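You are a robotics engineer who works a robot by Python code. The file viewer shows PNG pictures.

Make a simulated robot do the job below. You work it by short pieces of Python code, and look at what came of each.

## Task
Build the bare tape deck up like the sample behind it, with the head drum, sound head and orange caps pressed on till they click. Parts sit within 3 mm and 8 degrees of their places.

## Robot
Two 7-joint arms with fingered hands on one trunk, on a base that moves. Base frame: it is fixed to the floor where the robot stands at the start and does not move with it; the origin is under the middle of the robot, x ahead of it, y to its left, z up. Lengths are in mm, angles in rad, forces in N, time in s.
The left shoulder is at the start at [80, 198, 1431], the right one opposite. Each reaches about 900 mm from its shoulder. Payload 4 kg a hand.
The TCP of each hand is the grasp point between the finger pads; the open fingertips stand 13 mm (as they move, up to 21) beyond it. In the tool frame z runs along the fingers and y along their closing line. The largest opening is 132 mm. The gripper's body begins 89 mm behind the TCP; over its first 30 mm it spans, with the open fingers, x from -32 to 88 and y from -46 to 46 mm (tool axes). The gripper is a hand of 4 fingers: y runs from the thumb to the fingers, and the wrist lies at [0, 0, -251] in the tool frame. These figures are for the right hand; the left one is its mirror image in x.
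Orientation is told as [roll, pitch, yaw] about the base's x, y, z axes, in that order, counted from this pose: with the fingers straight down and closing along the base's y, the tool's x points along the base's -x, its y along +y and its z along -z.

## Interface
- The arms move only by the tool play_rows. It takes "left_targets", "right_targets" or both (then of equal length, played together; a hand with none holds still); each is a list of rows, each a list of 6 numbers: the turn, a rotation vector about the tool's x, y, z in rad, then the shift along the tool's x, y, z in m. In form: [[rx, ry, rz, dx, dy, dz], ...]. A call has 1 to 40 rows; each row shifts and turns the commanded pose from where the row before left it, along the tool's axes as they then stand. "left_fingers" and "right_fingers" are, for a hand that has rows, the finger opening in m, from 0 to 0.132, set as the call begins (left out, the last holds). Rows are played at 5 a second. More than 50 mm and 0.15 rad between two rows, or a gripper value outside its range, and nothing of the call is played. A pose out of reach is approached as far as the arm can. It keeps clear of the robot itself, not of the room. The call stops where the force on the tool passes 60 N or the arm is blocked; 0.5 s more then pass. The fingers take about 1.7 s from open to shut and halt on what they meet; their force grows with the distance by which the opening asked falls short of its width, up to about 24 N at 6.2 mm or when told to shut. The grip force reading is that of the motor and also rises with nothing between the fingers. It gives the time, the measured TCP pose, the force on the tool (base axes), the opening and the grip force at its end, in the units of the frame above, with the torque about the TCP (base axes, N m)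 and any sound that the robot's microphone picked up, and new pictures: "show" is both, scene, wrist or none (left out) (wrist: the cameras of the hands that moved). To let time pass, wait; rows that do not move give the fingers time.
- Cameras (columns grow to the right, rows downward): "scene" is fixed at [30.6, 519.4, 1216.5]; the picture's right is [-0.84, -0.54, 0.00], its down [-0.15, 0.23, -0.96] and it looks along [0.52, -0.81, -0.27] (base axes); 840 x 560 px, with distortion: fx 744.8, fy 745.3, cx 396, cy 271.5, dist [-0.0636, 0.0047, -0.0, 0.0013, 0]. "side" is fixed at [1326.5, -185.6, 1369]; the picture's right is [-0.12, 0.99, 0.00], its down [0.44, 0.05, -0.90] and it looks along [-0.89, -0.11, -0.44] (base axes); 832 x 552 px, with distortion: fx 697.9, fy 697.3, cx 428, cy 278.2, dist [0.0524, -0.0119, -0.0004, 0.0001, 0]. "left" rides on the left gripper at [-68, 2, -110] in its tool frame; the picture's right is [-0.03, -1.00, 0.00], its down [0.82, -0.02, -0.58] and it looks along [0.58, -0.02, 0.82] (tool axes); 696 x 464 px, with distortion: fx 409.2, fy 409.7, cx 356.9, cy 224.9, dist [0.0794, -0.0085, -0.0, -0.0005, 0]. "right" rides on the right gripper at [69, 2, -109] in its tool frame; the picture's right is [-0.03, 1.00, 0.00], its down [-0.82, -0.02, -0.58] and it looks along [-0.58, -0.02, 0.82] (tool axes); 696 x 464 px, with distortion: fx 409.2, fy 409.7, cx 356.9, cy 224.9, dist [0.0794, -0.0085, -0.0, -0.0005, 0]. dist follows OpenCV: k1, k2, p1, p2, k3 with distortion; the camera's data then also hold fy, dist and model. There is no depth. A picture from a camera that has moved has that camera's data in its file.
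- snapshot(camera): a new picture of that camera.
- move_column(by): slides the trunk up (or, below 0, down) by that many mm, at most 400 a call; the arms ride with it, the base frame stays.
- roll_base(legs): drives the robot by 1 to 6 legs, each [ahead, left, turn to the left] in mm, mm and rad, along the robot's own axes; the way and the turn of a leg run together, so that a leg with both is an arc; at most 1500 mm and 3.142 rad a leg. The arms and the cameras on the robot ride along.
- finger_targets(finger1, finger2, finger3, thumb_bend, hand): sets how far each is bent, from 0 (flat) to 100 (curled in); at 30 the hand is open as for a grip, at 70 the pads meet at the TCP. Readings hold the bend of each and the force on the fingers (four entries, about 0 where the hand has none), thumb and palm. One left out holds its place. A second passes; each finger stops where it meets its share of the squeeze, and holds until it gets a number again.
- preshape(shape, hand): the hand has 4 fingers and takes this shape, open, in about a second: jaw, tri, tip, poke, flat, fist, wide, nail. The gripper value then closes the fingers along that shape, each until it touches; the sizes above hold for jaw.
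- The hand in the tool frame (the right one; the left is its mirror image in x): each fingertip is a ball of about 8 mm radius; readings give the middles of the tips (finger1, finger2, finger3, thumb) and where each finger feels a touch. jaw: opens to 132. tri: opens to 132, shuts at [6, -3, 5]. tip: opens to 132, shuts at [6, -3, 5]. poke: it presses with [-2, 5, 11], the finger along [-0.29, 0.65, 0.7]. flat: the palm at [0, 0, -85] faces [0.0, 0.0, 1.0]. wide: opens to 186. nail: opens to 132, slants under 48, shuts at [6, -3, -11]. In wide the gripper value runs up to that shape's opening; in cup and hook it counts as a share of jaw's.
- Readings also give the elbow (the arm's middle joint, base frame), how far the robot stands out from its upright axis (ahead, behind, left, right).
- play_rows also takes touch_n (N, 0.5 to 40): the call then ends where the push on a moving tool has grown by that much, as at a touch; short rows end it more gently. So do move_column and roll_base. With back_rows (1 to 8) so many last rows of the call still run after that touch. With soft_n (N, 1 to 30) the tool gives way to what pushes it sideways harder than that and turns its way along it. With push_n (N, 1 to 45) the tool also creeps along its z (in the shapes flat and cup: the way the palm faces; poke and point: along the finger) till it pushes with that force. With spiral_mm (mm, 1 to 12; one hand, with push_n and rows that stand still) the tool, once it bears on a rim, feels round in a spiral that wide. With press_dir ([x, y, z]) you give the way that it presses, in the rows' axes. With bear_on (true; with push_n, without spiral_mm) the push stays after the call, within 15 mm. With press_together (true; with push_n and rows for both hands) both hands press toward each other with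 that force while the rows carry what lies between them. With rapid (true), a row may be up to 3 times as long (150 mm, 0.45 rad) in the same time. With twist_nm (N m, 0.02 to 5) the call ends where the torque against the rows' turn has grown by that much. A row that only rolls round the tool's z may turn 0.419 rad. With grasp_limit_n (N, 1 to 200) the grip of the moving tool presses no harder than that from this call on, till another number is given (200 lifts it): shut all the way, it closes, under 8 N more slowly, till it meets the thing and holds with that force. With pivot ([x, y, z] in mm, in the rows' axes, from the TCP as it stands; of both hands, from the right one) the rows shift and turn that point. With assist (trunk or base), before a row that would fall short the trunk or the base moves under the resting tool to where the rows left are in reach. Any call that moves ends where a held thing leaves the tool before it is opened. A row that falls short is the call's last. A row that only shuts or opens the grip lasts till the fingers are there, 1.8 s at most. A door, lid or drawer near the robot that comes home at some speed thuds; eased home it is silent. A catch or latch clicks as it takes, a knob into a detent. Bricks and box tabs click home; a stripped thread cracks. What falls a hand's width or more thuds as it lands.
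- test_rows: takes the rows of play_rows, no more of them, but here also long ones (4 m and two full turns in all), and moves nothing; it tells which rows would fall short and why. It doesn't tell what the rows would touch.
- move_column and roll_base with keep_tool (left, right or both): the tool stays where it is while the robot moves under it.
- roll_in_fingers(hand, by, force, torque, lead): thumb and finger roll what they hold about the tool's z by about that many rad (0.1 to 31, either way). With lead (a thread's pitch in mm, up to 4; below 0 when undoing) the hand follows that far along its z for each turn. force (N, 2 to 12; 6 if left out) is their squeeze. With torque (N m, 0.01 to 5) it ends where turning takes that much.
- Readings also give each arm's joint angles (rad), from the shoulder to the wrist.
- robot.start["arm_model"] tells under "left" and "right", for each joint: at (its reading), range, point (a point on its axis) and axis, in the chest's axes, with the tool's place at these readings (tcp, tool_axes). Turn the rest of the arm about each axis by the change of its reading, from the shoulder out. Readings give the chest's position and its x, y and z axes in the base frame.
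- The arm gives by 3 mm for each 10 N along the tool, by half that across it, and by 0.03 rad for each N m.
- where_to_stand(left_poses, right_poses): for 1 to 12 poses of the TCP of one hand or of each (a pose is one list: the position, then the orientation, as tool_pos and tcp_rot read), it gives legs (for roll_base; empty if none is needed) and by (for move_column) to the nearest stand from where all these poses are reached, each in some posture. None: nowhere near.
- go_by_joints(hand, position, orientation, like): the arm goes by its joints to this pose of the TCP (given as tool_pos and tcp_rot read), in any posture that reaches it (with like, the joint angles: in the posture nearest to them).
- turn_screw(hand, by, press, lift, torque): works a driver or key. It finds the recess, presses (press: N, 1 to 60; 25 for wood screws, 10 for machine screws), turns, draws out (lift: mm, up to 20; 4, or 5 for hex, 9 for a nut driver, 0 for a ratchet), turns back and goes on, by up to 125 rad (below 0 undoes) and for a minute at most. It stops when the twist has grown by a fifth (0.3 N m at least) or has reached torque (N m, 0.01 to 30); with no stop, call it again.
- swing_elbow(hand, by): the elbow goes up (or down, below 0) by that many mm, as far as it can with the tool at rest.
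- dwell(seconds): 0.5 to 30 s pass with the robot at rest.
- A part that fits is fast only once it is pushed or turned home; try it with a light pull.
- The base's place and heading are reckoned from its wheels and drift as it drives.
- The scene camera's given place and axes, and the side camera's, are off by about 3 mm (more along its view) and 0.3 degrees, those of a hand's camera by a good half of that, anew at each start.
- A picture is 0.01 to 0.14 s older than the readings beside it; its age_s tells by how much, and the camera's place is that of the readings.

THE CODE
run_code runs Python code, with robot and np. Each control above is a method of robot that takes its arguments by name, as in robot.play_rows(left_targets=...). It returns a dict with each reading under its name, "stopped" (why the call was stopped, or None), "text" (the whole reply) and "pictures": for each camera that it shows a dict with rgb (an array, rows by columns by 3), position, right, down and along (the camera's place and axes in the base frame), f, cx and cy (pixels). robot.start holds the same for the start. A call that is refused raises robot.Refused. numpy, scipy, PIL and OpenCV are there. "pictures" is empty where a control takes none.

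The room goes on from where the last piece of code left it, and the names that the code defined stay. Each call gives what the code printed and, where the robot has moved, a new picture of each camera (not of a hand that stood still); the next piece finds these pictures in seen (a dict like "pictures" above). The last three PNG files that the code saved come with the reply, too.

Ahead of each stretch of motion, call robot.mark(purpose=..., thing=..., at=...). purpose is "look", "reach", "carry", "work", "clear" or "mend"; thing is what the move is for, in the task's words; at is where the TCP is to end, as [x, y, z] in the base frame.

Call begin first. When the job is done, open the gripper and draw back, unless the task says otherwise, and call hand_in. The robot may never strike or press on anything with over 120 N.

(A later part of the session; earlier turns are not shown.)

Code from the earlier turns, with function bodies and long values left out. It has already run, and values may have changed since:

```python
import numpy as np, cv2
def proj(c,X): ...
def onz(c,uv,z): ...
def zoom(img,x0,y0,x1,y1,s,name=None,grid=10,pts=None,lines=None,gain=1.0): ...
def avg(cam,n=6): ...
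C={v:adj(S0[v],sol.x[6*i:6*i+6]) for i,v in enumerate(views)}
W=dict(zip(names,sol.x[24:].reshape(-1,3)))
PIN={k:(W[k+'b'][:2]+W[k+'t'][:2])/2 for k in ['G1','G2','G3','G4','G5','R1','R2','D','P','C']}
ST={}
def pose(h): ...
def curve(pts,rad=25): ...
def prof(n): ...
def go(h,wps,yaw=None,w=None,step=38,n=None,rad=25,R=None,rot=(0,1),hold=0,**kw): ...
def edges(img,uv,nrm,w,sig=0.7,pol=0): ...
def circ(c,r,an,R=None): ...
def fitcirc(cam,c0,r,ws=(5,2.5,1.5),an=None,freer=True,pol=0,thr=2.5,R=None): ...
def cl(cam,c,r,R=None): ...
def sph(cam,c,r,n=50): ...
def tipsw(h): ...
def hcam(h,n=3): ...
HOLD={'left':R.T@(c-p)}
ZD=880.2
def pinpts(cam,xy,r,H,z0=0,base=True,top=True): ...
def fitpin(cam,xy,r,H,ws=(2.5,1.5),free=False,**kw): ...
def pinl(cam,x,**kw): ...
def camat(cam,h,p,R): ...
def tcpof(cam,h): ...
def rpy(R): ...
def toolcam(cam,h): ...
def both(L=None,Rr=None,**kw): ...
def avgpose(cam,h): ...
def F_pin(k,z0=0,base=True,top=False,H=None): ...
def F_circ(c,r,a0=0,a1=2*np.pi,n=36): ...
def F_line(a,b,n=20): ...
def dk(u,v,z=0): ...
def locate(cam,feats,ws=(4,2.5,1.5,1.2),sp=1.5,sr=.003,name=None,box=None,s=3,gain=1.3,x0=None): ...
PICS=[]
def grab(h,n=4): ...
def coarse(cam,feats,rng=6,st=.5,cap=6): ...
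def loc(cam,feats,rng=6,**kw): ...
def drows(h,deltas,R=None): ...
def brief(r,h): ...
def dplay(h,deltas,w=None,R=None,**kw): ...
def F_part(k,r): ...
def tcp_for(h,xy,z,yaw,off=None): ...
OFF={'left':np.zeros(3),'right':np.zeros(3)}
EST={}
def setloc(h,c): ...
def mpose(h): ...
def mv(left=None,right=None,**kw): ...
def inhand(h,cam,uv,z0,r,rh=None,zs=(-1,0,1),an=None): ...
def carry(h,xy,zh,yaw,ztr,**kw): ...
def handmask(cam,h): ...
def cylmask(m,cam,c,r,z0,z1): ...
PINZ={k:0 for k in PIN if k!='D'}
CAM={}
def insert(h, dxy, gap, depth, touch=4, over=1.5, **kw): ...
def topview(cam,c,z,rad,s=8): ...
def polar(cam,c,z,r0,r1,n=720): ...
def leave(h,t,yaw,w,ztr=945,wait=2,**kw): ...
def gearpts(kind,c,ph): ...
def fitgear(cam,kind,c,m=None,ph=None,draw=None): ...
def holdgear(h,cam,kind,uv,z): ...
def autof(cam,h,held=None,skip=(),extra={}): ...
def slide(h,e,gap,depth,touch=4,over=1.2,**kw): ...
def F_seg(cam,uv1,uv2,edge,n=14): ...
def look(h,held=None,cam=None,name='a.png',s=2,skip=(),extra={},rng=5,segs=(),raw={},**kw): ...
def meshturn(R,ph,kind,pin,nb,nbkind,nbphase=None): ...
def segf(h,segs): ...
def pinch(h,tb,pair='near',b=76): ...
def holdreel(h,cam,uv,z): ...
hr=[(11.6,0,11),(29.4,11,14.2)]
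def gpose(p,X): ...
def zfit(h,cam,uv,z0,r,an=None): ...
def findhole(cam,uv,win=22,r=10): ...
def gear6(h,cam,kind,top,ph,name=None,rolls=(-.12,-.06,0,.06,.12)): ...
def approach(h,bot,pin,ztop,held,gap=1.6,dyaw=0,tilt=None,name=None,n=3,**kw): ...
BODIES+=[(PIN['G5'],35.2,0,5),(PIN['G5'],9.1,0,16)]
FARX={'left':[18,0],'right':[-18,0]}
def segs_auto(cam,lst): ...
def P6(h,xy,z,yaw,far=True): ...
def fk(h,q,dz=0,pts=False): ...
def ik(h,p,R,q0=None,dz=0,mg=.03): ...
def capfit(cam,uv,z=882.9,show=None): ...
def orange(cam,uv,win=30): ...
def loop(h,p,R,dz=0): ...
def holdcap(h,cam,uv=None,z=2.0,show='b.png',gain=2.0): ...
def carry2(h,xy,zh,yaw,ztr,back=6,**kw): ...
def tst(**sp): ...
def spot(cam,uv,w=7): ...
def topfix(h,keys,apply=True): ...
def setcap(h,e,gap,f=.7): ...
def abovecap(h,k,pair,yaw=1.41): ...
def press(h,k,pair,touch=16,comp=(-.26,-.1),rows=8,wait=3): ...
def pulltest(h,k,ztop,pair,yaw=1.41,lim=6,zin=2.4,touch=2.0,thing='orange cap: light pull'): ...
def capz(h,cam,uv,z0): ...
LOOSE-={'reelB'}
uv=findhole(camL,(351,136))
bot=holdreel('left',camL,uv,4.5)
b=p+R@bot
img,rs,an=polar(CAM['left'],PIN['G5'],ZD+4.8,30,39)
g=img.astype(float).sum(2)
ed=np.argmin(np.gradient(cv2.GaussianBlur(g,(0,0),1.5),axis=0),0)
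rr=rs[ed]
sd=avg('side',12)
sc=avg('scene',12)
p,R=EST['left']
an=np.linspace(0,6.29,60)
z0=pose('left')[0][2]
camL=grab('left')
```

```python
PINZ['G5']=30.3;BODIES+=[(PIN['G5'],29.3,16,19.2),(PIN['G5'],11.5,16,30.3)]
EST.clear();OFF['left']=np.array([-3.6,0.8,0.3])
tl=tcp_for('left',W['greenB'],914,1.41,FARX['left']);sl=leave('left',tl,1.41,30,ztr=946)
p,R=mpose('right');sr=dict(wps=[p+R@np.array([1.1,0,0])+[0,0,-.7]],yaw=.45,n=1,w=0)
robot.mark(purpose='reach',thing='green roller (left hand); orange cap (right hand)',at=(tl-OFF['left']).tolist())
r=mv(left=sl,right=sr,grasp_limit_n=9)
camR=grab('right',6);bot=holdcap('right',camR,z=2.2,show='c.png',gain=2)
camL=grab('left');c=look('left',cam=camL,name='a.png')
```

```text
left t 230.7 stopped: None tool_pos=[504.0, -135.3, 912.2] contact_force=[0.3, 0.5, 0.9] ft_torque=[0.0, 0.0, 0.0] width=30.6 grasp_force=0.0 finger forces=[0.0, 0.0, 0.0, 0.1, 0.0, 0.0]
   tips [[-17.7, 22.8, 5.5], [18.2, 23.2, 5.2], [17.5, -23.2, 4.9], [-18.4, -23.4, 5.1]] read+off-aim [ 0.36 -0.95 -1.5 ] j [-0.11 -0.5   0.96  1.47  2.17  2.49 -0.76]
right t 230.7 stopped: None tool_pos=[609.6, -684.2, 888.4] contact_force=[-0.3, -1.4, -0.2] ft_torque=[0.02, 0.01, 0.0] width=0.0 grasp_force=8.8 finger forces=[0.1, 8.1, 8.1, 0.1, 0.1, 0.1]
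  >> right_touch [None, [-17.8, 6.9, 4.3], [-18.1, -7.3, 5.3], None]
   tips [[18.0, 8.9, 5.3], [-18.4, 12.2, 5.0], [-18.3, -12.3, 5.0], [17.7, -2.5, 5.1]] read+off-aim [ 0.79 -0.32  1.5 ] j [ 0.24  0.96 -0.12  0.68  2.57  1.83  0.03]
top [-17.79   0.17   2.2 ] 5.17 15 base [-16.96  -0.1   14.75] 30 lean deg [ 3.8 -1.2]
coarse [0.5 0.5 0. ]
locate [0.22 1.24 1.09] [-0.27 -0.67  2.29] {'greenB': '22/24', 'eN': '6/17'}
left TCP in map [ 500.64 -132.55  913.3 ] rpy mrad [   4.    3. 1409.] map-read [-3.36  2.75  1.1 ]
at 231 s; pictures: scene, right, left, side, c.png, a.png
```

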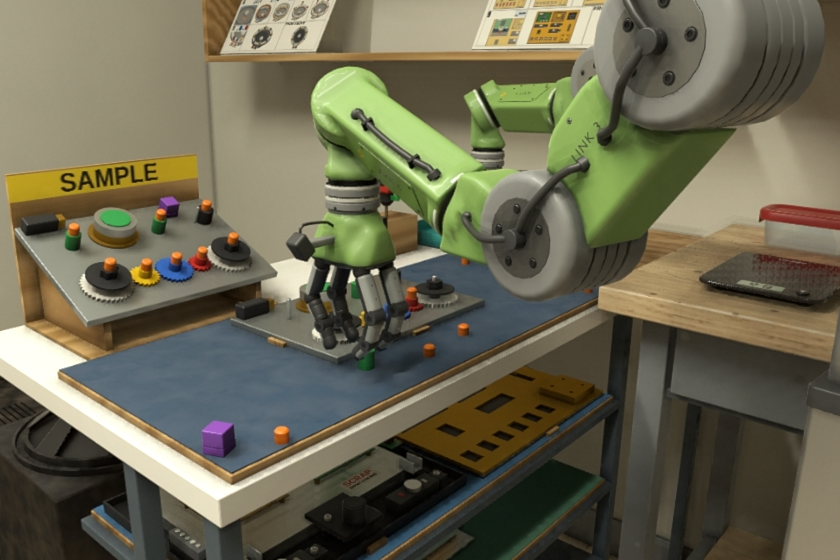

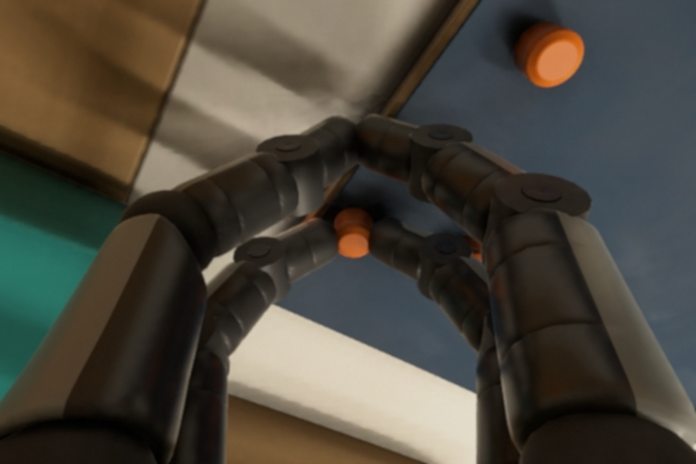

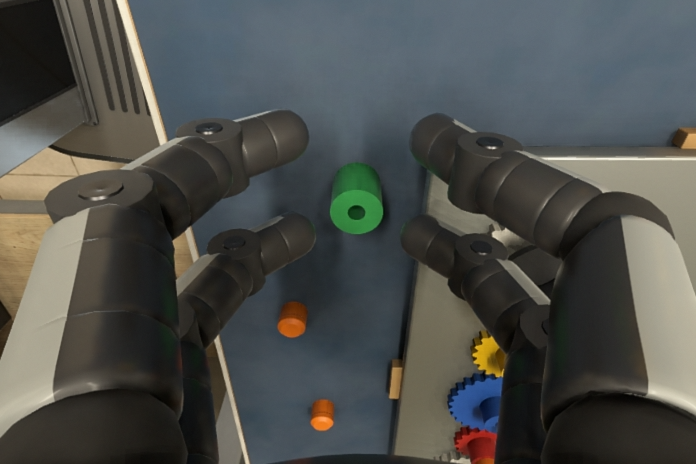

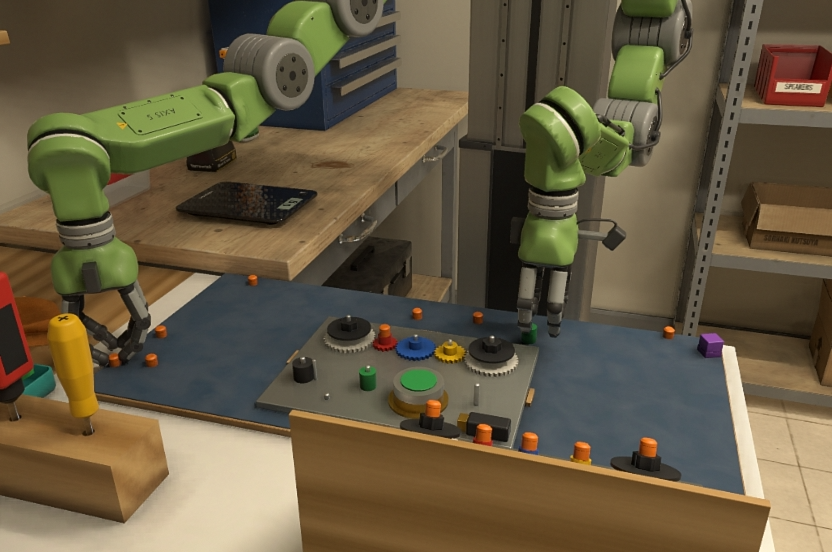

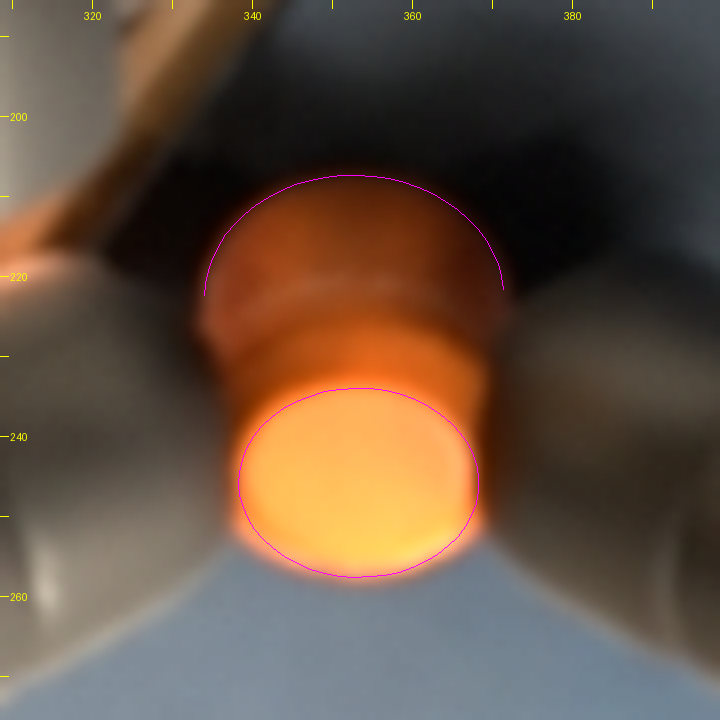

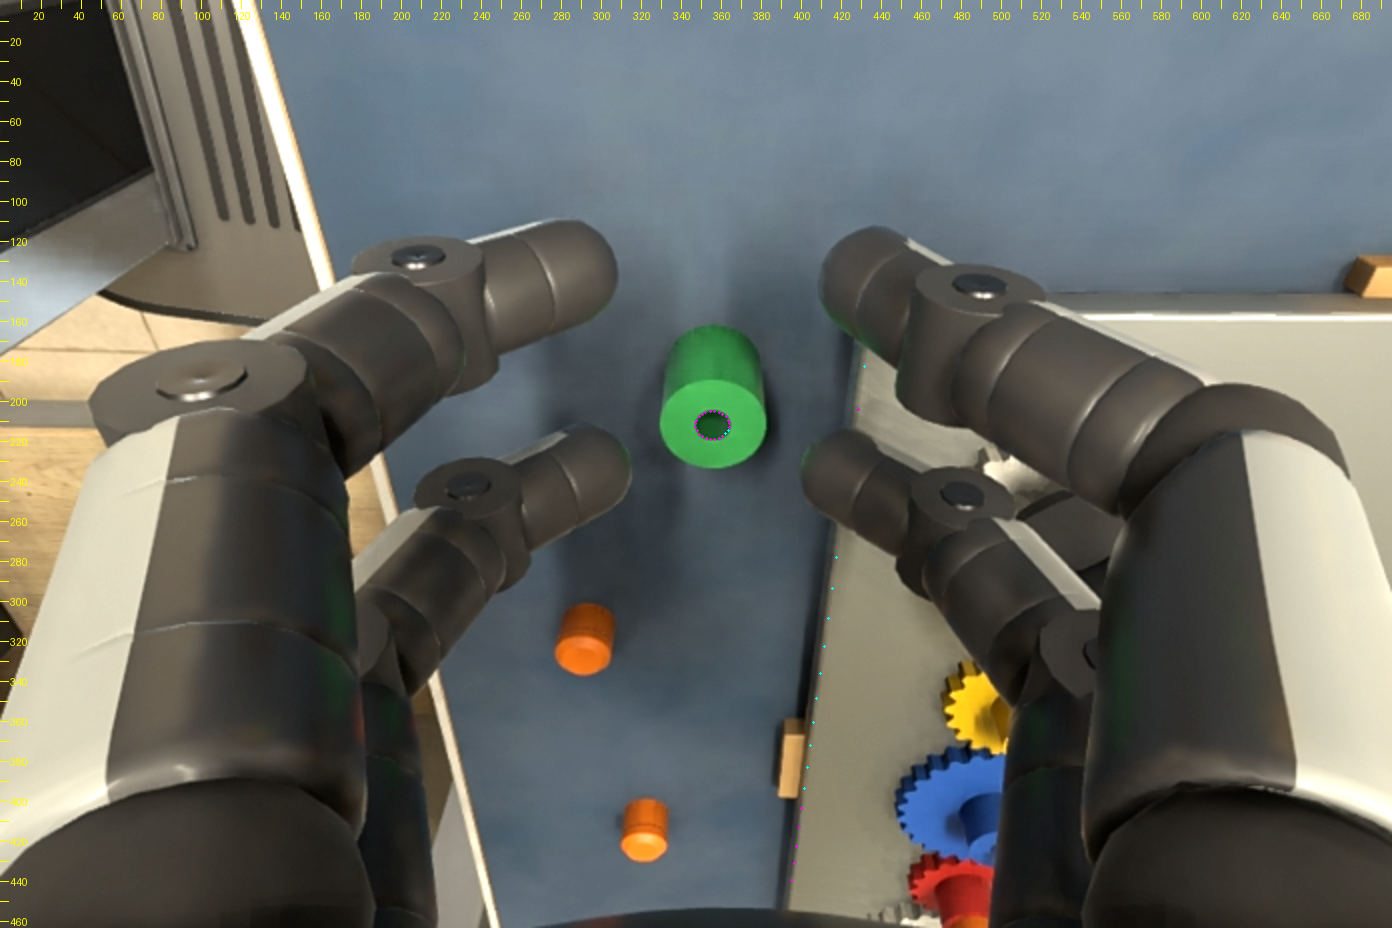

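```python
rp=[x for x in PICS if x[0]=='right'][-3:]
def shoulder(tc,uv,z,an=None): return fitcirc(tc,onz(tc,uv,z-1.3)+[0,0,1.3],6.9,ws=(3,2,1.5,1.2),an=an)
for x,uv5,uv6 in zip(rp,[(538,39),(566,52),(558,57)],[(354,209),(353,241),(353,245)]):
    tc=toolcam(x[2],'right');z0=x[3][0][2]-881.6;print(x[1],x[3][0])
    for dz in(-2,0,2):
        a=shoulder(tc,uv5,z0+dz);b=shoulder(tc,uv6,z0+dz,an=None if x is not rp[-1] else np.r_[np.linspace(-.7,.7,16),np.pi+np.linspace(-.7,.7,16)])
        print('  z',round(z0+dz,1),a[0][:2].round(2),round(a[1],2),a[2],b[0][:2].round(2),round(b[1],2),b[2],'dist',np.linalg.norm(a[0]-b[0]).round(2))
```

```text
218.7 [ 611.7 -684.9  907.6]
  z 24.0 [40.79 55.93] 6.88 72 [-16.59   0.78] 6.92 64 dist 79.58
  z 26.0 [40.36 56.72] 6.98 72 [-17.89   0.74] 7.02 64 dist 80.79
  z 28.0 [39.92 57.51] 7.09 72 [-19.19   0.7 ] 7.13 64 dist 81.99
222.5 [ 610.5 -683.1  886.9]
  z 3.3 [41.68 54.79] 6.84 66 [-15.36  -0.06] 6.86 62 dist 79.13
  z 5.3 [41.18 55.7 ] 6.96 66 [-16.88  -0.13] 6.98 62 dist 80.54
  z 7.3 [40.68 56.62] 7.08 66 [-18.4   -0.19] 7.1 62 dist 81.96
230.7 [ 609.6 -684.2  888.4]
  z 4.8 [40.24 53.96] 6.85 71 [-18.13   0.3 ] 6.82 30 dist 79.29
  z 6.8 [39.73 54.85] 6.97 71 [-19.68   0.24] 6.94 30 dist 80.69
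  z 8.8 [39.21 55.74] 7.09 71 [-21.22   0.18] 7.06 30 dist 82.09
at 231 s; pictures: none, as the robot has not moved
```

```python
EST.pop('right',None);p,R=mpose('right')
sr=dict(wps=[p+R@np.array([-1.5,0.2,0])+[0,0,-2.1]],yaw=.45,n=2,w=24,wait=2)
cL=CAM['left'];g=fitcirc(cL,onz(cL,(356,211),892.2),10.05,ws=(3,2,1.5));print(g);W['greenB']=g[0]
tl=tcp_for('left',g[0],893.6,1.41,[18,0]);sl=dict(wps=[tl],yaw=1.41,n=5,w=27)
robot.mark(purpose='reach',thing='green roller (left hand); orange cap, lower grip (right hand)',at=(tl-OFF['left']).tolist())
r=mv(left=sl,right=sr)
def capz(h,cam,uv,z0,r=6.98):
    tc=toolcam(cam,h);uv=orange(cam,uv,22)
    o=np.array([[*(x:=fitcirc(tc,onz(tc,uv,z0+dz)+[0,0,1.3],6.9,ws=(3,2,1.5,1.2)))[0],x[1],x[2]] for dz in(-1.,1.)])
    m=o.mean(0);t=(r-o[0,3])/(o[1,3]-o[0,3]);b=o[0]+t*(o[1]-o[0])
    print('shoulder at assumed z',m.round(2),' by radius',b.round(2));return m[:3]-[0,0,1.3],b[:3]-[0,0,1.3]
camR=grab('right',6);m,b=capz('right',camR,(353,243),pose('right')[0][2]-882.9)
camL=grab('left');print(zfit('left',camL,(357,232),1,10.05))
```

```text
(array([ 497.26, -151.29,  892.2 ]), np.float64(10.193911948332325), 69, 72)
left t 232.1 stopped: None tool_pos=[505.3, -136.2, 892.5] contact_force=[0.4, -0.4, 0.1] ft_torque=[0.01, 0.01, 0.01] width=25.9 grasp_force=0.1 finger forces=[0.0, 0.0, 0.0, 0.0, 0.0, 0.0]
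   tips [[-18.0, 21.3, 5.3], [17.6, 21.0, 5.2], [18.0, -20.6, 4.2], [-17.8, -21.0, 4.9]] read+off-aim [ 1.79  0.07 -0.  ] j [-0.11 -0.47  0.88  1.47  2.23  2.41 -0.7 ]
right t 232.1 stopped: None tool_pos=[610.9, -682.0, 885.2] contact_force=[-0.9, 0.4, 1.9] ft_torque=[0.02, 0.04, 0.01] width=25.6 grasp_force=0.0 finger forces=[1.4, 0.7, 0.0, 0.0, 0.1, 0.0]
  >> right_touch [[19.6, 18.5, 14.2], [-17.8, 19.1, 13.6], None, None]
   tips [[18.1, 19.1, 4.2], [-18.2, 19.6, 4.8], [-17.7, -19.9, 5.4], [18.1, -20.0, 4.8]] read+off-aim [ 0.04  1.36 -1.1 ] j [ 0.24  0.98 -0.13  0.65  2.58  1.8   0.05]
shoulder at assumed z [-16.82  -0.06   3.6    6.92  65.  ]  by radius [-17.57  -0.09   4.57   6.98  65.  ]
[23.08  1.38  7.97 10.05 26.93]
at 232 s; pictures: scene, right, left, side
```

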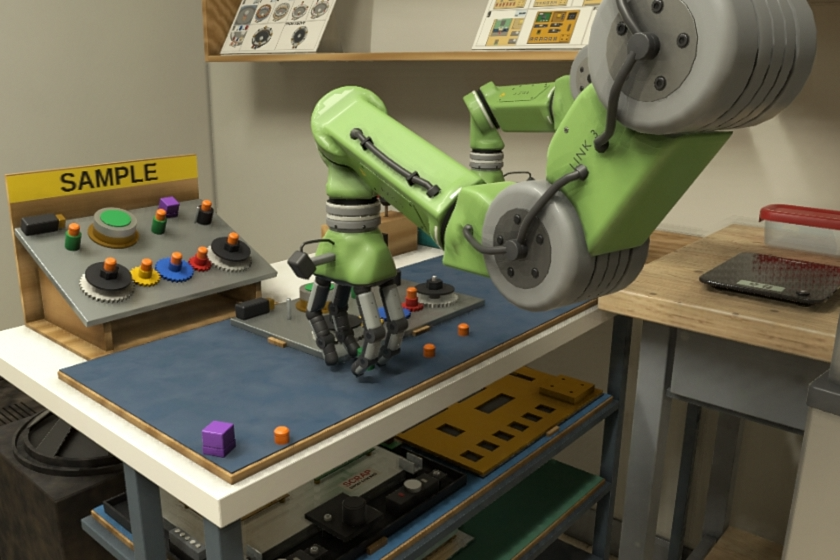

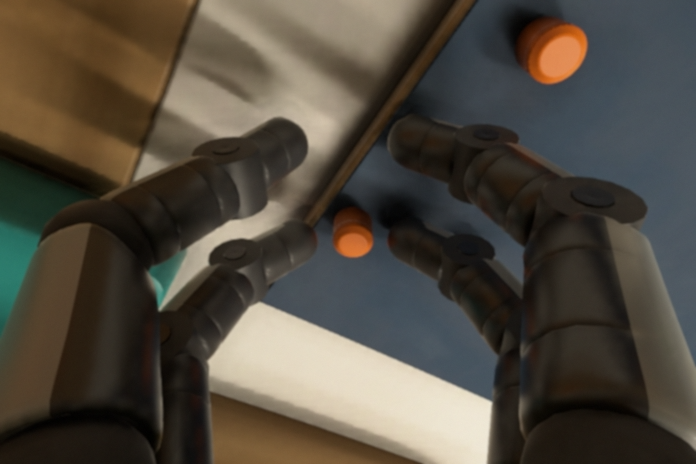

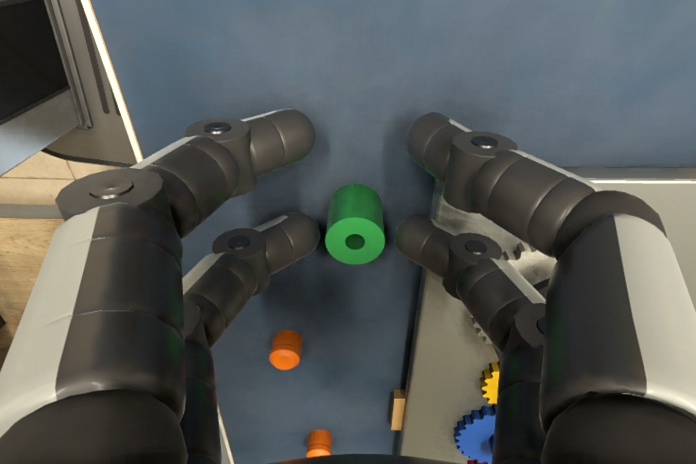

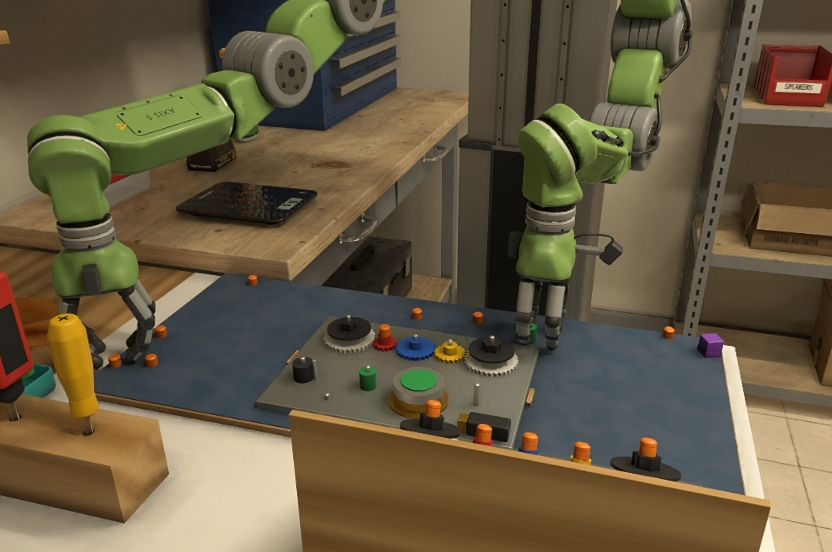

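```python
o=zfit('left',camL,(355,241),1,10.05);print(o)
tc=toolcam(camL,'left');g=fitcirc(tc,onz(tc,(355,241),1.),10.05,ws=(3,2,1.5));print(g)
dl=g[0][:2]-[18,0];print(dl)
pl,Rl=mpose('left');p,R=mpose('right')
if np.abs(dl).max()<3:
    r=mv(left=dict(wps=[pl+Rl@np.r_[dl*.6,0]],yaw=1.41,n=1,w=0,hold=6),right=dict(wps=[p+[0,0,.6]],yaw=.45,n=1,w=0),grasp_limit_n=9)
    camR=grab('right',6);bot=holdcap('right',camR,z=3.2,show='c.png',gain=2)
    camL=grab('left');print(zfit('left',camL,(357,239),1,10.05,an=np.r_[np.linspace(-.9,.9,24),np.pi+np.linspace(-.9,.9,24)]))
```

```text
[16.53  0.78 -0.35 10.05 71.  ]
(array([17.57,  0.76,  1.  ]), np.float64(10.173520271387098), 71, 72)
[-0.43  0.76]
left t 234.9 stopped: None tool_pos=[503.1, -135.3, 892.0] contact_force=[0.5, 0.0, -1.2] ft_torque=[0.02, 0.0, 0.0] width=3.4 grasp_force=9.1 finger forces=[0.0, 8.1, 8.1, 0.0, 0.1, 0.0]
  >> left_mean force [0.04, -0.05, -0.14]
  >> left_touch [None, [18.0, 10.1, 4.6], [19.2, -7.9, 5.1], None]
   tips [[-18.1, 6.6, 5.6], [18.0, 16.0, 4.8], [18.0, -13.4, 5.1], [-17.9, -4.8, 4.0]] read+off-aim [ 0.    0.64 -0.5 ] j [-0.11 -0.47  0.88  1.48  2.23  2.41 -0.69]
right t 234.9 stopped: None tool_pos=[611.4, -681.7, 885.1] contact_force=[-0.1, -0.4, 1.2] ft_torque=[-0.01, 0.01, -0.01] width=3.2 grasp_force=9.3 finger forces=[0.1, 7.2, 7.1, 0.0, 0.1, 0.0]
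  >> right_mean force [0.16, -0.21, 0.31]
  >> right_touch [None, [-17.4, 1.0, 4.8], [-17.1, -11.1, 5.0], None]
   tips [[17.8, 6.0, 4.0], [-17.8, 6.0, 4.6], [-18.2, -18.0, 4.9], [18.0, -3.8, 3.7]] read+off-aim [ 0.54  1.66 -1.8 ] j [ 0.24  0.98 -0.13  0.65  2.58  1.81  0.05]
top [-18.91  -5.73   3.2 ] 5.06 14 base [-16.29  -5.96  15.75] 30 lean deg [12. -1.]
[15.35 -0.59 -1.31 10.05  7.34]
at 235 s; pictures: scene, right, left, side, c.png
```

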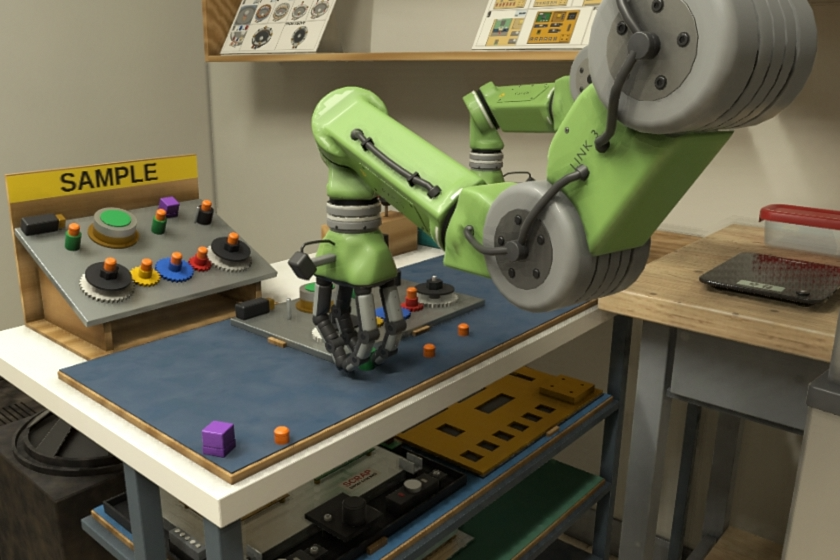

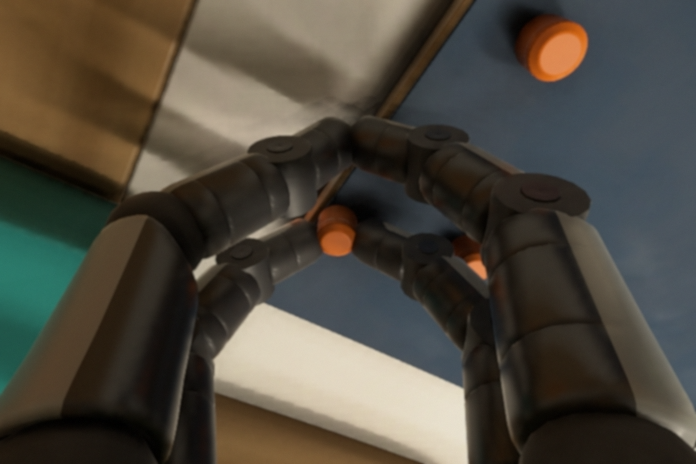

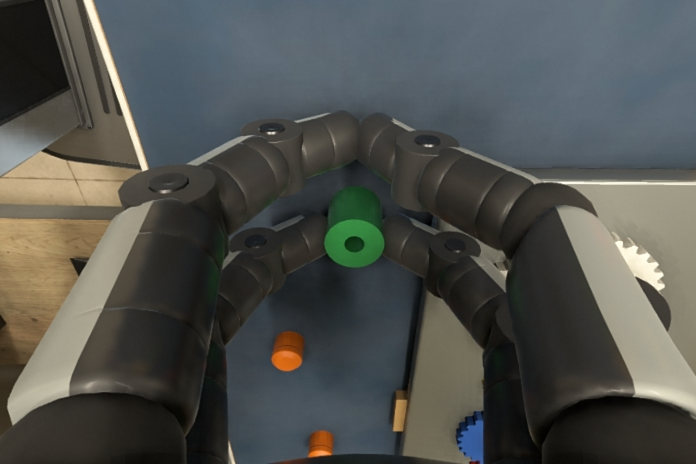

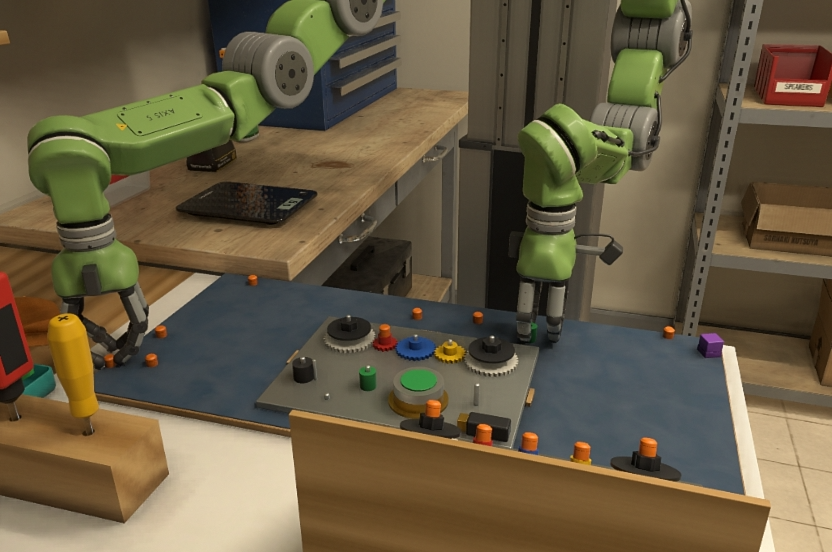

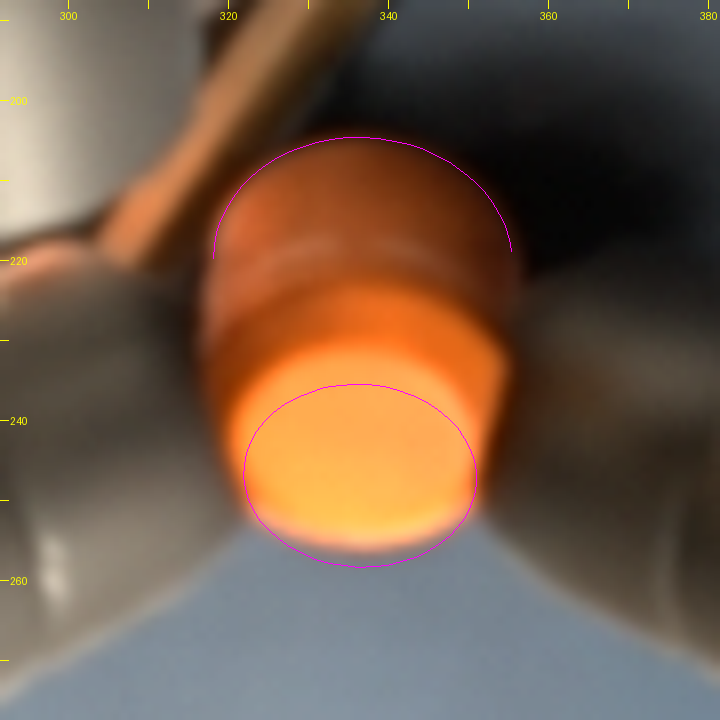

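```python
bot=holdcap('right',camR,uv=np.array([336.3,242.5]),z=3.2,show=None)
ang=np.r_[np.linspace(-.9,.9,24),np.pi+np.linspace(-.9,.9,24)]
def holdroll(h,cam,uv,z,r=10.15):
    tc=toolcam(cam,h);a0=0 if h=='right' else np.pi
    g=fitcirc(tc,onz(tc,uv,z),r,ws=(4,2,1.5));b=fitcirc(tc,g[0]+[0,0,22.2],r,ws=(4,2,1.5),an=a0+np.linspace(-1.1,1.1,30),freer=False,thr=1)
    print('top',g[0].round(2),round(g[1],2),g[2],'base',b[0].round(2),b[2]);HOLD[h]=g[0];return b[0]
bot=holdroll('left',camL,(354.5,243),0.2)
LOOSE-={'greenB'}
s,t=carry2('left',PIN['R1'],ZD+29.3+6+22.4,1.41,953,back=14)
robot.mark(purpose='carry',thing='green roller',at=(t-OFF['left']).tolist())
r=mv(left=s)
camL=grab('left');bot=holdroll('left',camL,(354.5,243),0.2)
c=look('left',held=[(10.3,0,22.2)],cam=camL,name='a.png')
p,R=EST['left'];print('bottom',p+R@bot,PIN['R1']);print(ST['right_finger forces'],ST['right_fingertips'],ST['right_contact_force'])
```

```text
top [-17.26  -5.79   3.2 ] 5.28 42 base [-16.29  -5.96  15.75] 30 lean deg [ 4.4 -0.8]
top [18.04  0.99  0.2 ] 10.26 72 base [18.23  0.73 22.4 ] 29
left t 237.0 stopped: None tool_pos=[675.4, -196.4, 937.6] contact_force=[0.1, -0.3, 0.1] ft_torque=[0.0, 0.0, 0.02] width=3.4 grasp_force=8.9 finger forces=[0.0, 8.1, 8.0, 0.0, 0.1, 0.0]
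  >> left_touch [None, [17.6, 10.1, 4.6], [19.4, -7.6, 4.7], None]
   tips [[-18.1, 6.6, 5.6], [18.0, 16.0, 4.8], [18.0, -13.4, 5.1], [-17.9, -4.8, 4.0]] read+off-aim [1.36 0.75 0.8 ] j [-0.09  0.28  0.66  0.91  2.27  2.35 -0.67]
top [17.84  0.95  0.2 ] 10.21 72 base [18.13  0.68 22.4 ] 30
coarse [ 0.5 -2.5  0. ]
locate [ 1.13 -2.83 -0.07] [ 0.52 -0.46 -3.88] {'R1': '5/10', 'R2': '3/8', 'C': '49/51', 'S': '13/21', 'eR': '11/13', 'eF': '1/15', 'eL': '26/26'}
left TCP in map [ 672.89 -196.39  938.58] rpy mrad [   5.    0. 1403.] map-read [-2.51  0.01  0.98]
bottom [ 669.08 -214.14  916.19] [ 666.82 -212.05]
[0.0, 7.6, 7.4, 0.1, 0.1, 0.1] [[17.8, 6.0, 4.0], [-17.7, 6.7, 4.4], [-18.2, -18.0, 4.9], [18.0, -3.8, 3.7]] [1.1, 0.4, -0.2]
at 237 s; pictures: scene, left, side, a.png
```

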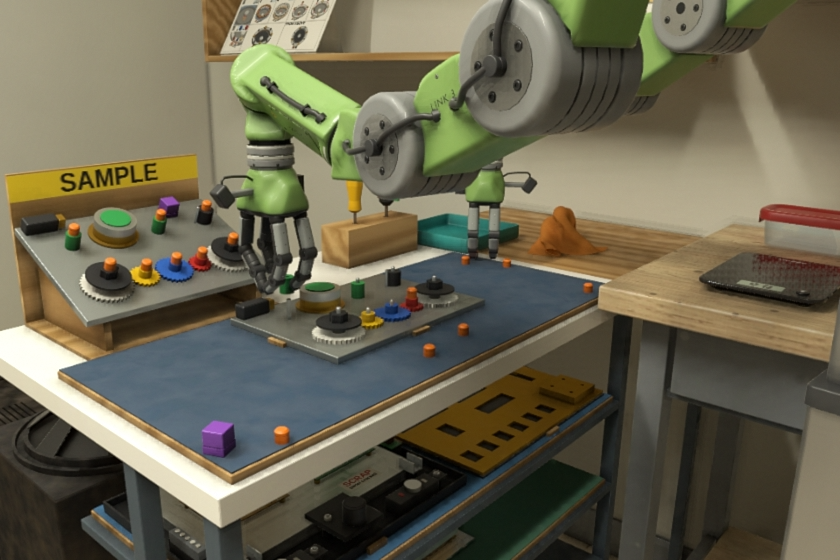

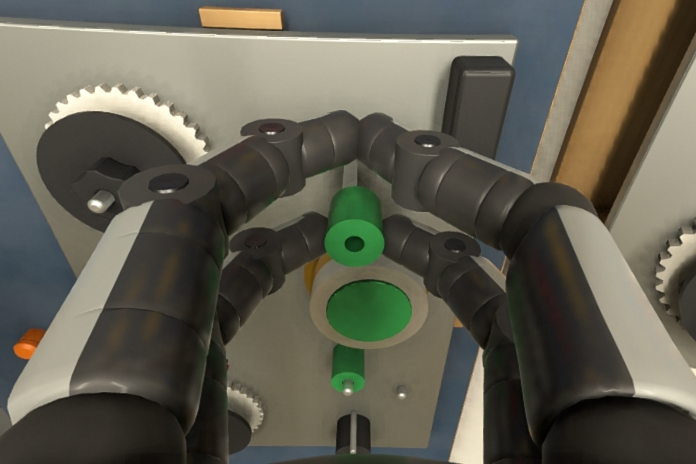

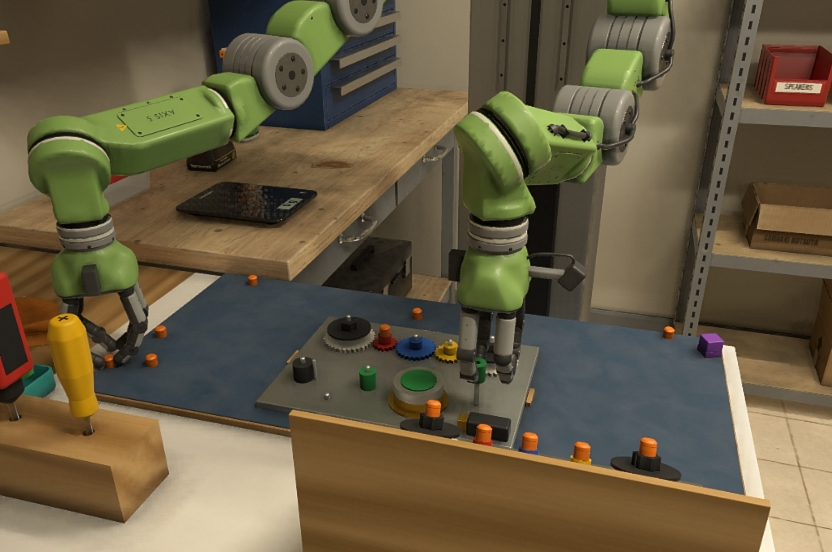

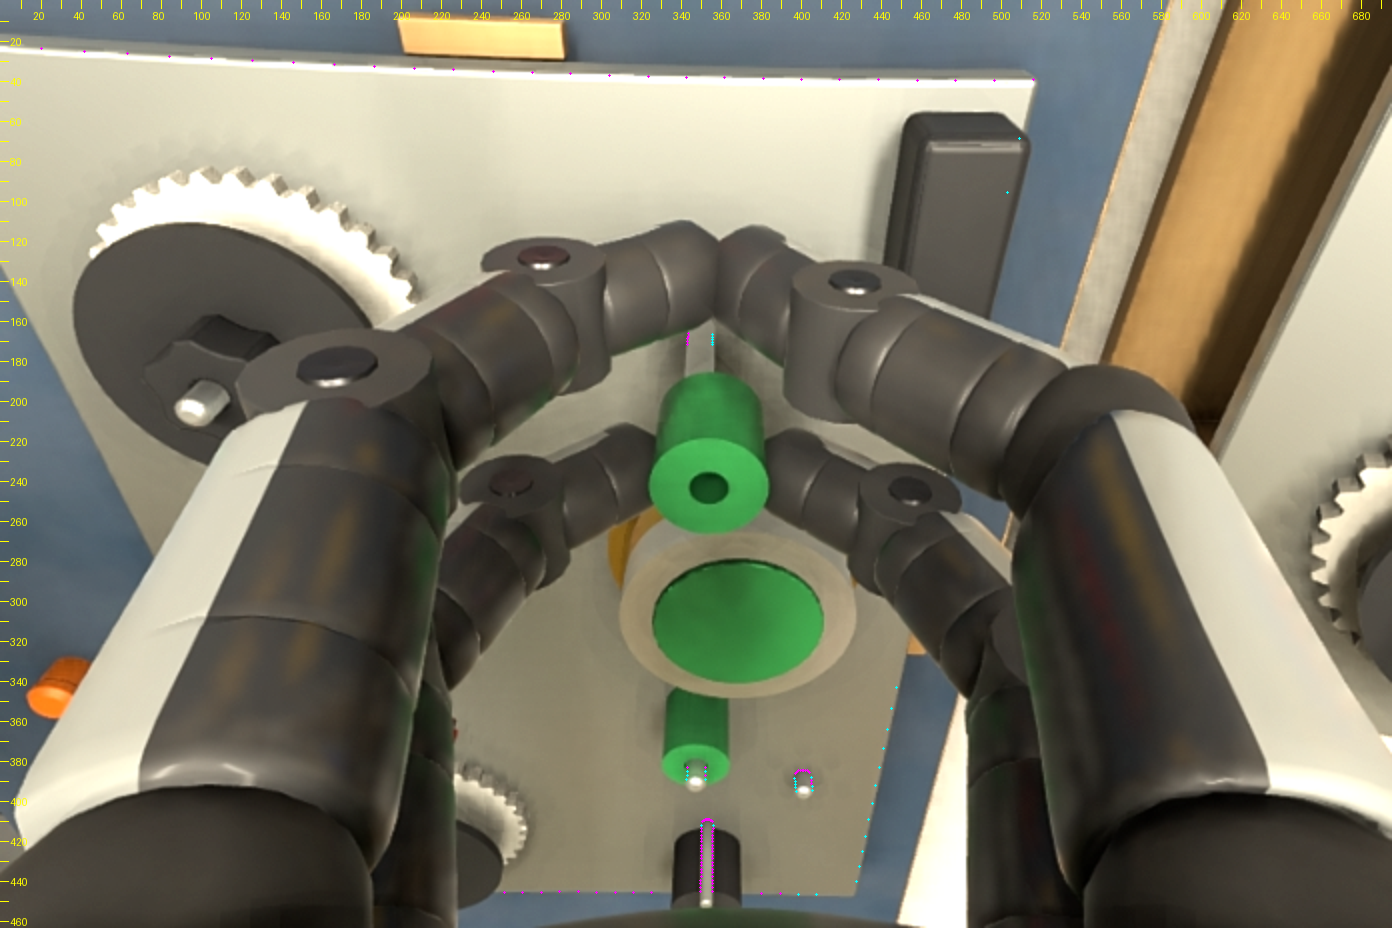

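```python
robot.mark(purpose='carry',thing='green roller',at=(tcp_for('left',PIN['R1'],ZD+22.4,1.41,bot)-OFF['left']).tolist())
bot=np.array([18.0,0.7,22.4])
p,R=EST['left'];b=p+R@bot;d=PIN['R1']-b[:2]
raw={'drum':F_circ(np.r_[PIN['D'],ZD+29.5],21.2,n=30)}
print(fitcirc(CAM['left'],np.r_[PIN['D'],ZD+29.5],21,ws=(5,2,1.5)),PIN['D'])
_,gap=approach('left',bot,b[:2]+.8*d,ZD+29.3,[(10.3,0,22.2)],gap=2.2,name='a.png',skip=('eF',))
p,R=EST['left'];b=p+R@bot;e=PIN['R1']-b[:2];print('e',e)
print(fitcirc(CAM['left'],np.r_[PIN['D'],ZD+29.5],21,ws=(5,2,1.5)),PIN['D'])
c=CAM['left'];P=np.r_[PIN['R1'],ZD+12];u,v=proj(c,P)[0];print(u,v)
zoom(c['rgb'],320,150,390,210,12,'b.png',lines=[proj(c,np.array([np.r_[PIN['R1']+s_*2.75*np.array([.987,-.16]),ZD+z] for z in(0,29)])) for s_ in(-1,1)])
```

```text
(array([ 666.34, -278.4 ,  909.7 ]), np.float64(21.31450565834887), 56, 72) [ 666.35 -279.25]
left t 238.0 stopped: None tool_pos=[671.7, -195.3, 931.6] contact_force=[0.3, -0.6, 0.2] ft_torque=[0.01, 0.03, 0.02] width=3.4 grasp_force=9.2 finger forces=[0.1, 8.1, 8.0, 0.0, 0.0, 0.0]
  >> left_touch [None, [18.2, 9.9, 4.9], [18.7, -7.8, 5.2], None]
   tips [[-18.1, 6.6, 5.6], [18.0, 16.0, 4.8], [18.0, -13.4, 5.1], [-17.9, -4.8, 4.0]] read+off-aim [-1.89 -0.47 -1.51] j [-0.09  0.26  0.65  0.93  2.28  2.33 -0.66]
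coarse [0.5 0.5 0. ]
locate [ 1.33  0.29 -0.12] [-0.71  0.47 -3.91] {'R1': '6/8', 'R2': '4/8', 'C': '41/43', 'S': '14/21', 'eL': '26/26'}
left TCP in map [ 670.02 -195.02  932.17] rpy mrad [   3.    2. 1403.] map-read [-1.68  0.28  0.57]
left to correct [1.02 0.24] gap 0.3
e [0.57 0.64]
(array([ 666.46, -278.23,  909.7 ]), np.float64(21.351369133438027), 54, 72) [ 666.35 -279.25]
356.2773479093514 183.97059293414205
at 238 s; pictures: scene, left, side, a.png, b.png
```

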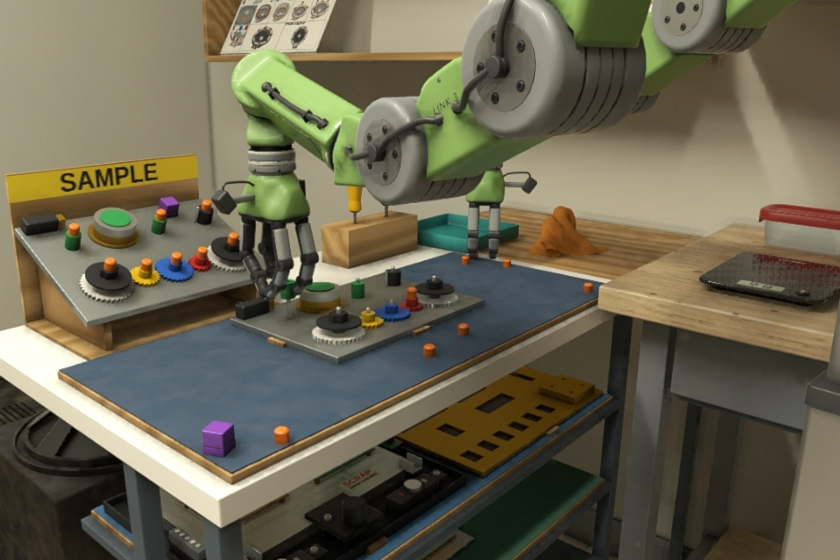

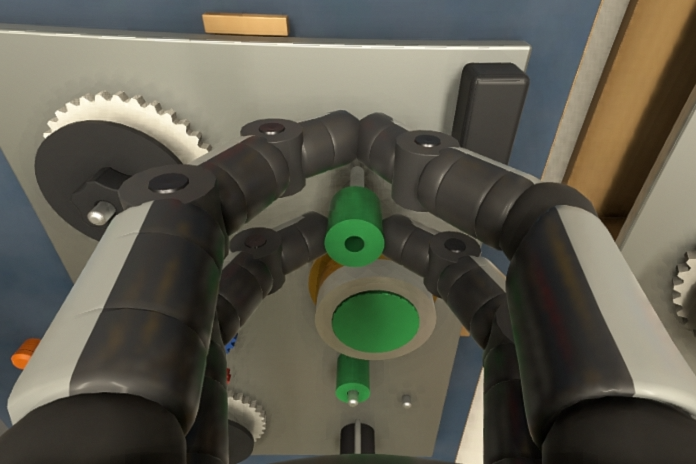

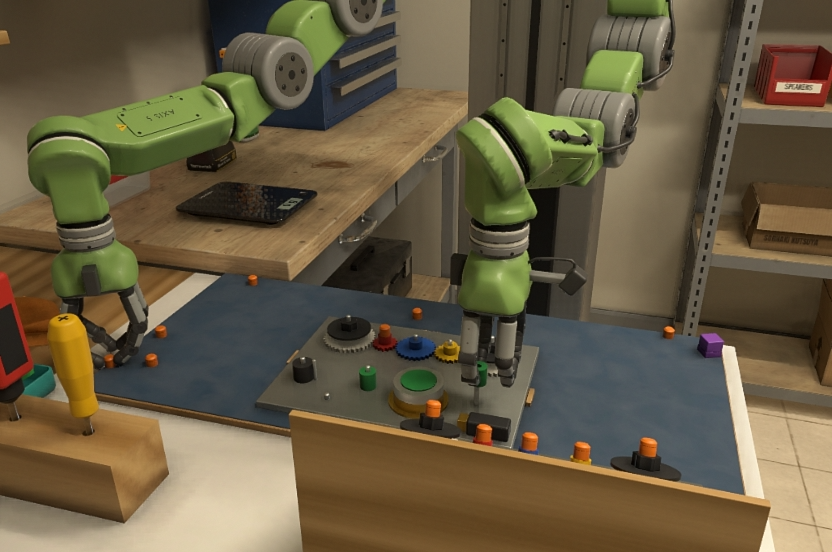

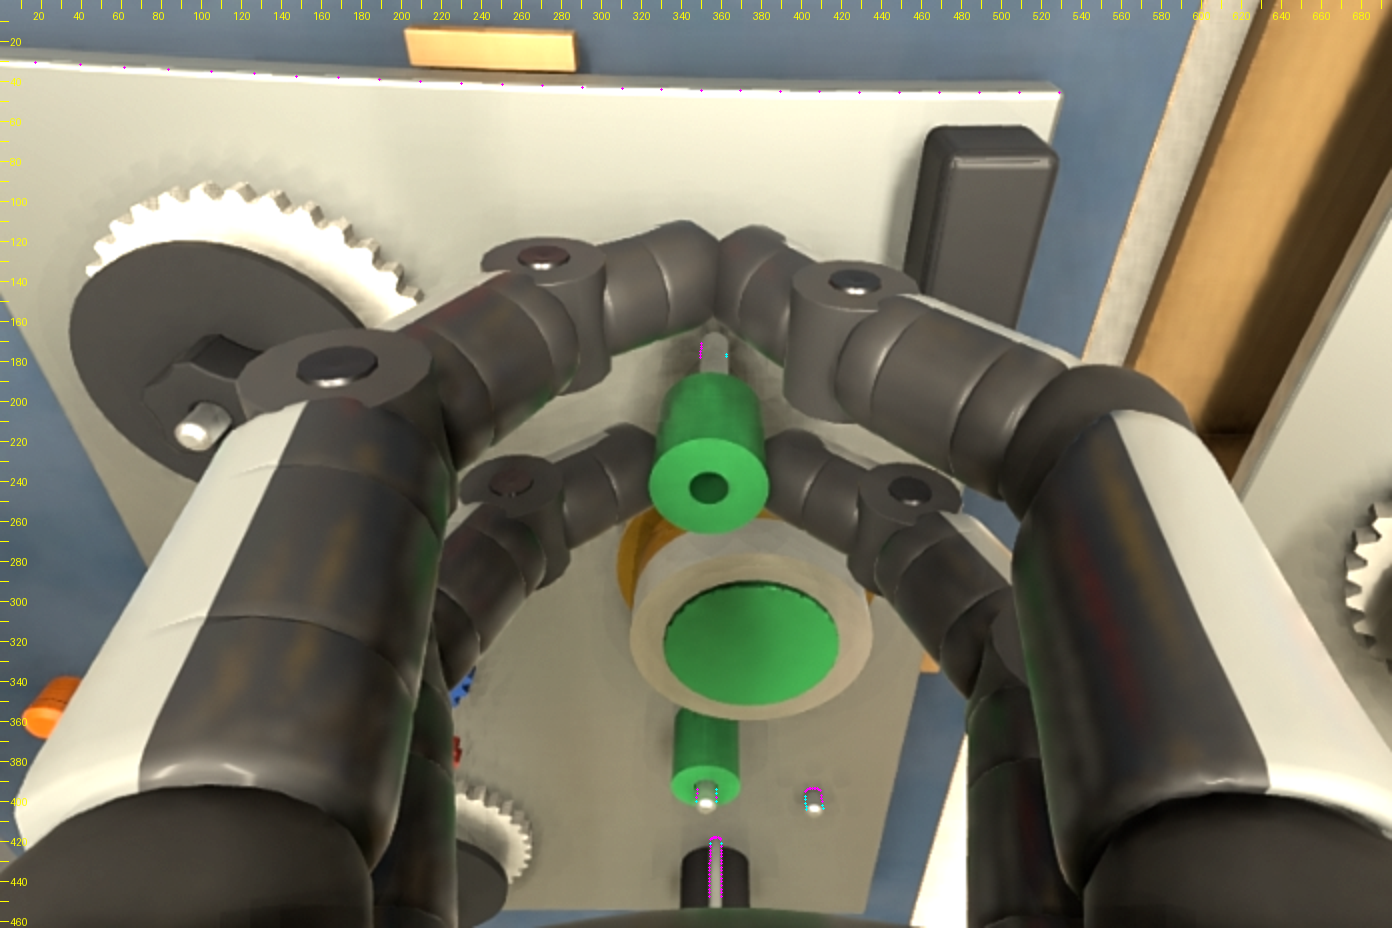

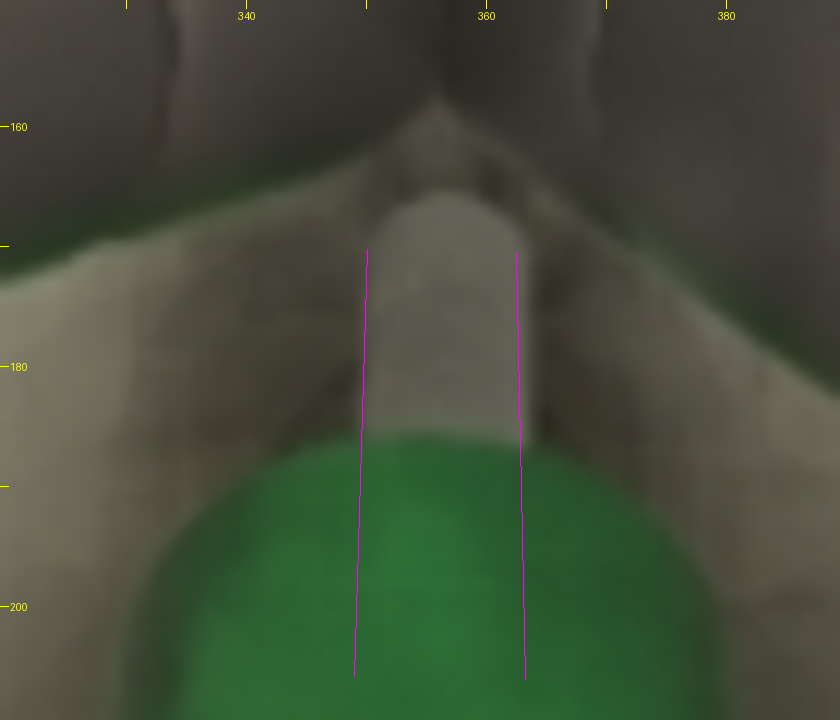

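```python
r=slide('left',np.array([.7,.45]),gap,29.3)
camL=grab('left');zoom(camL['rgb'],250,140,470,320,4,'a.png',gain=1.2)
```

```text
t 239.5 stopped: stopped in row 5 (left hand): the force on the tool changed by as much as was asked; the commanded pose now lies on the row's line, as far along as the tool got tool_pos=[675.0, -195.3, 930.0] contact_force=[-0.5, 0.0, 0.7] ft_torque=[-0.04, 0.03, -0.02] width=3.5 grasp_force=9.1 finger forces=[0.1, 9.0, 8.8, 0.1, 0.1, 0.0]
  >> left_touch [None, [18.0, 10.7, 5.8], [18.9, -7.6, 5.2], None]
  >> stopped in row 5 (left hand) the force on the tool changed by as much as was asked; the commanded pose now lies on the row's line, as far along as the tool got
went down 1.6 of 29.6 rows 11
at 240 s; pictures: scene, side, a.png
```

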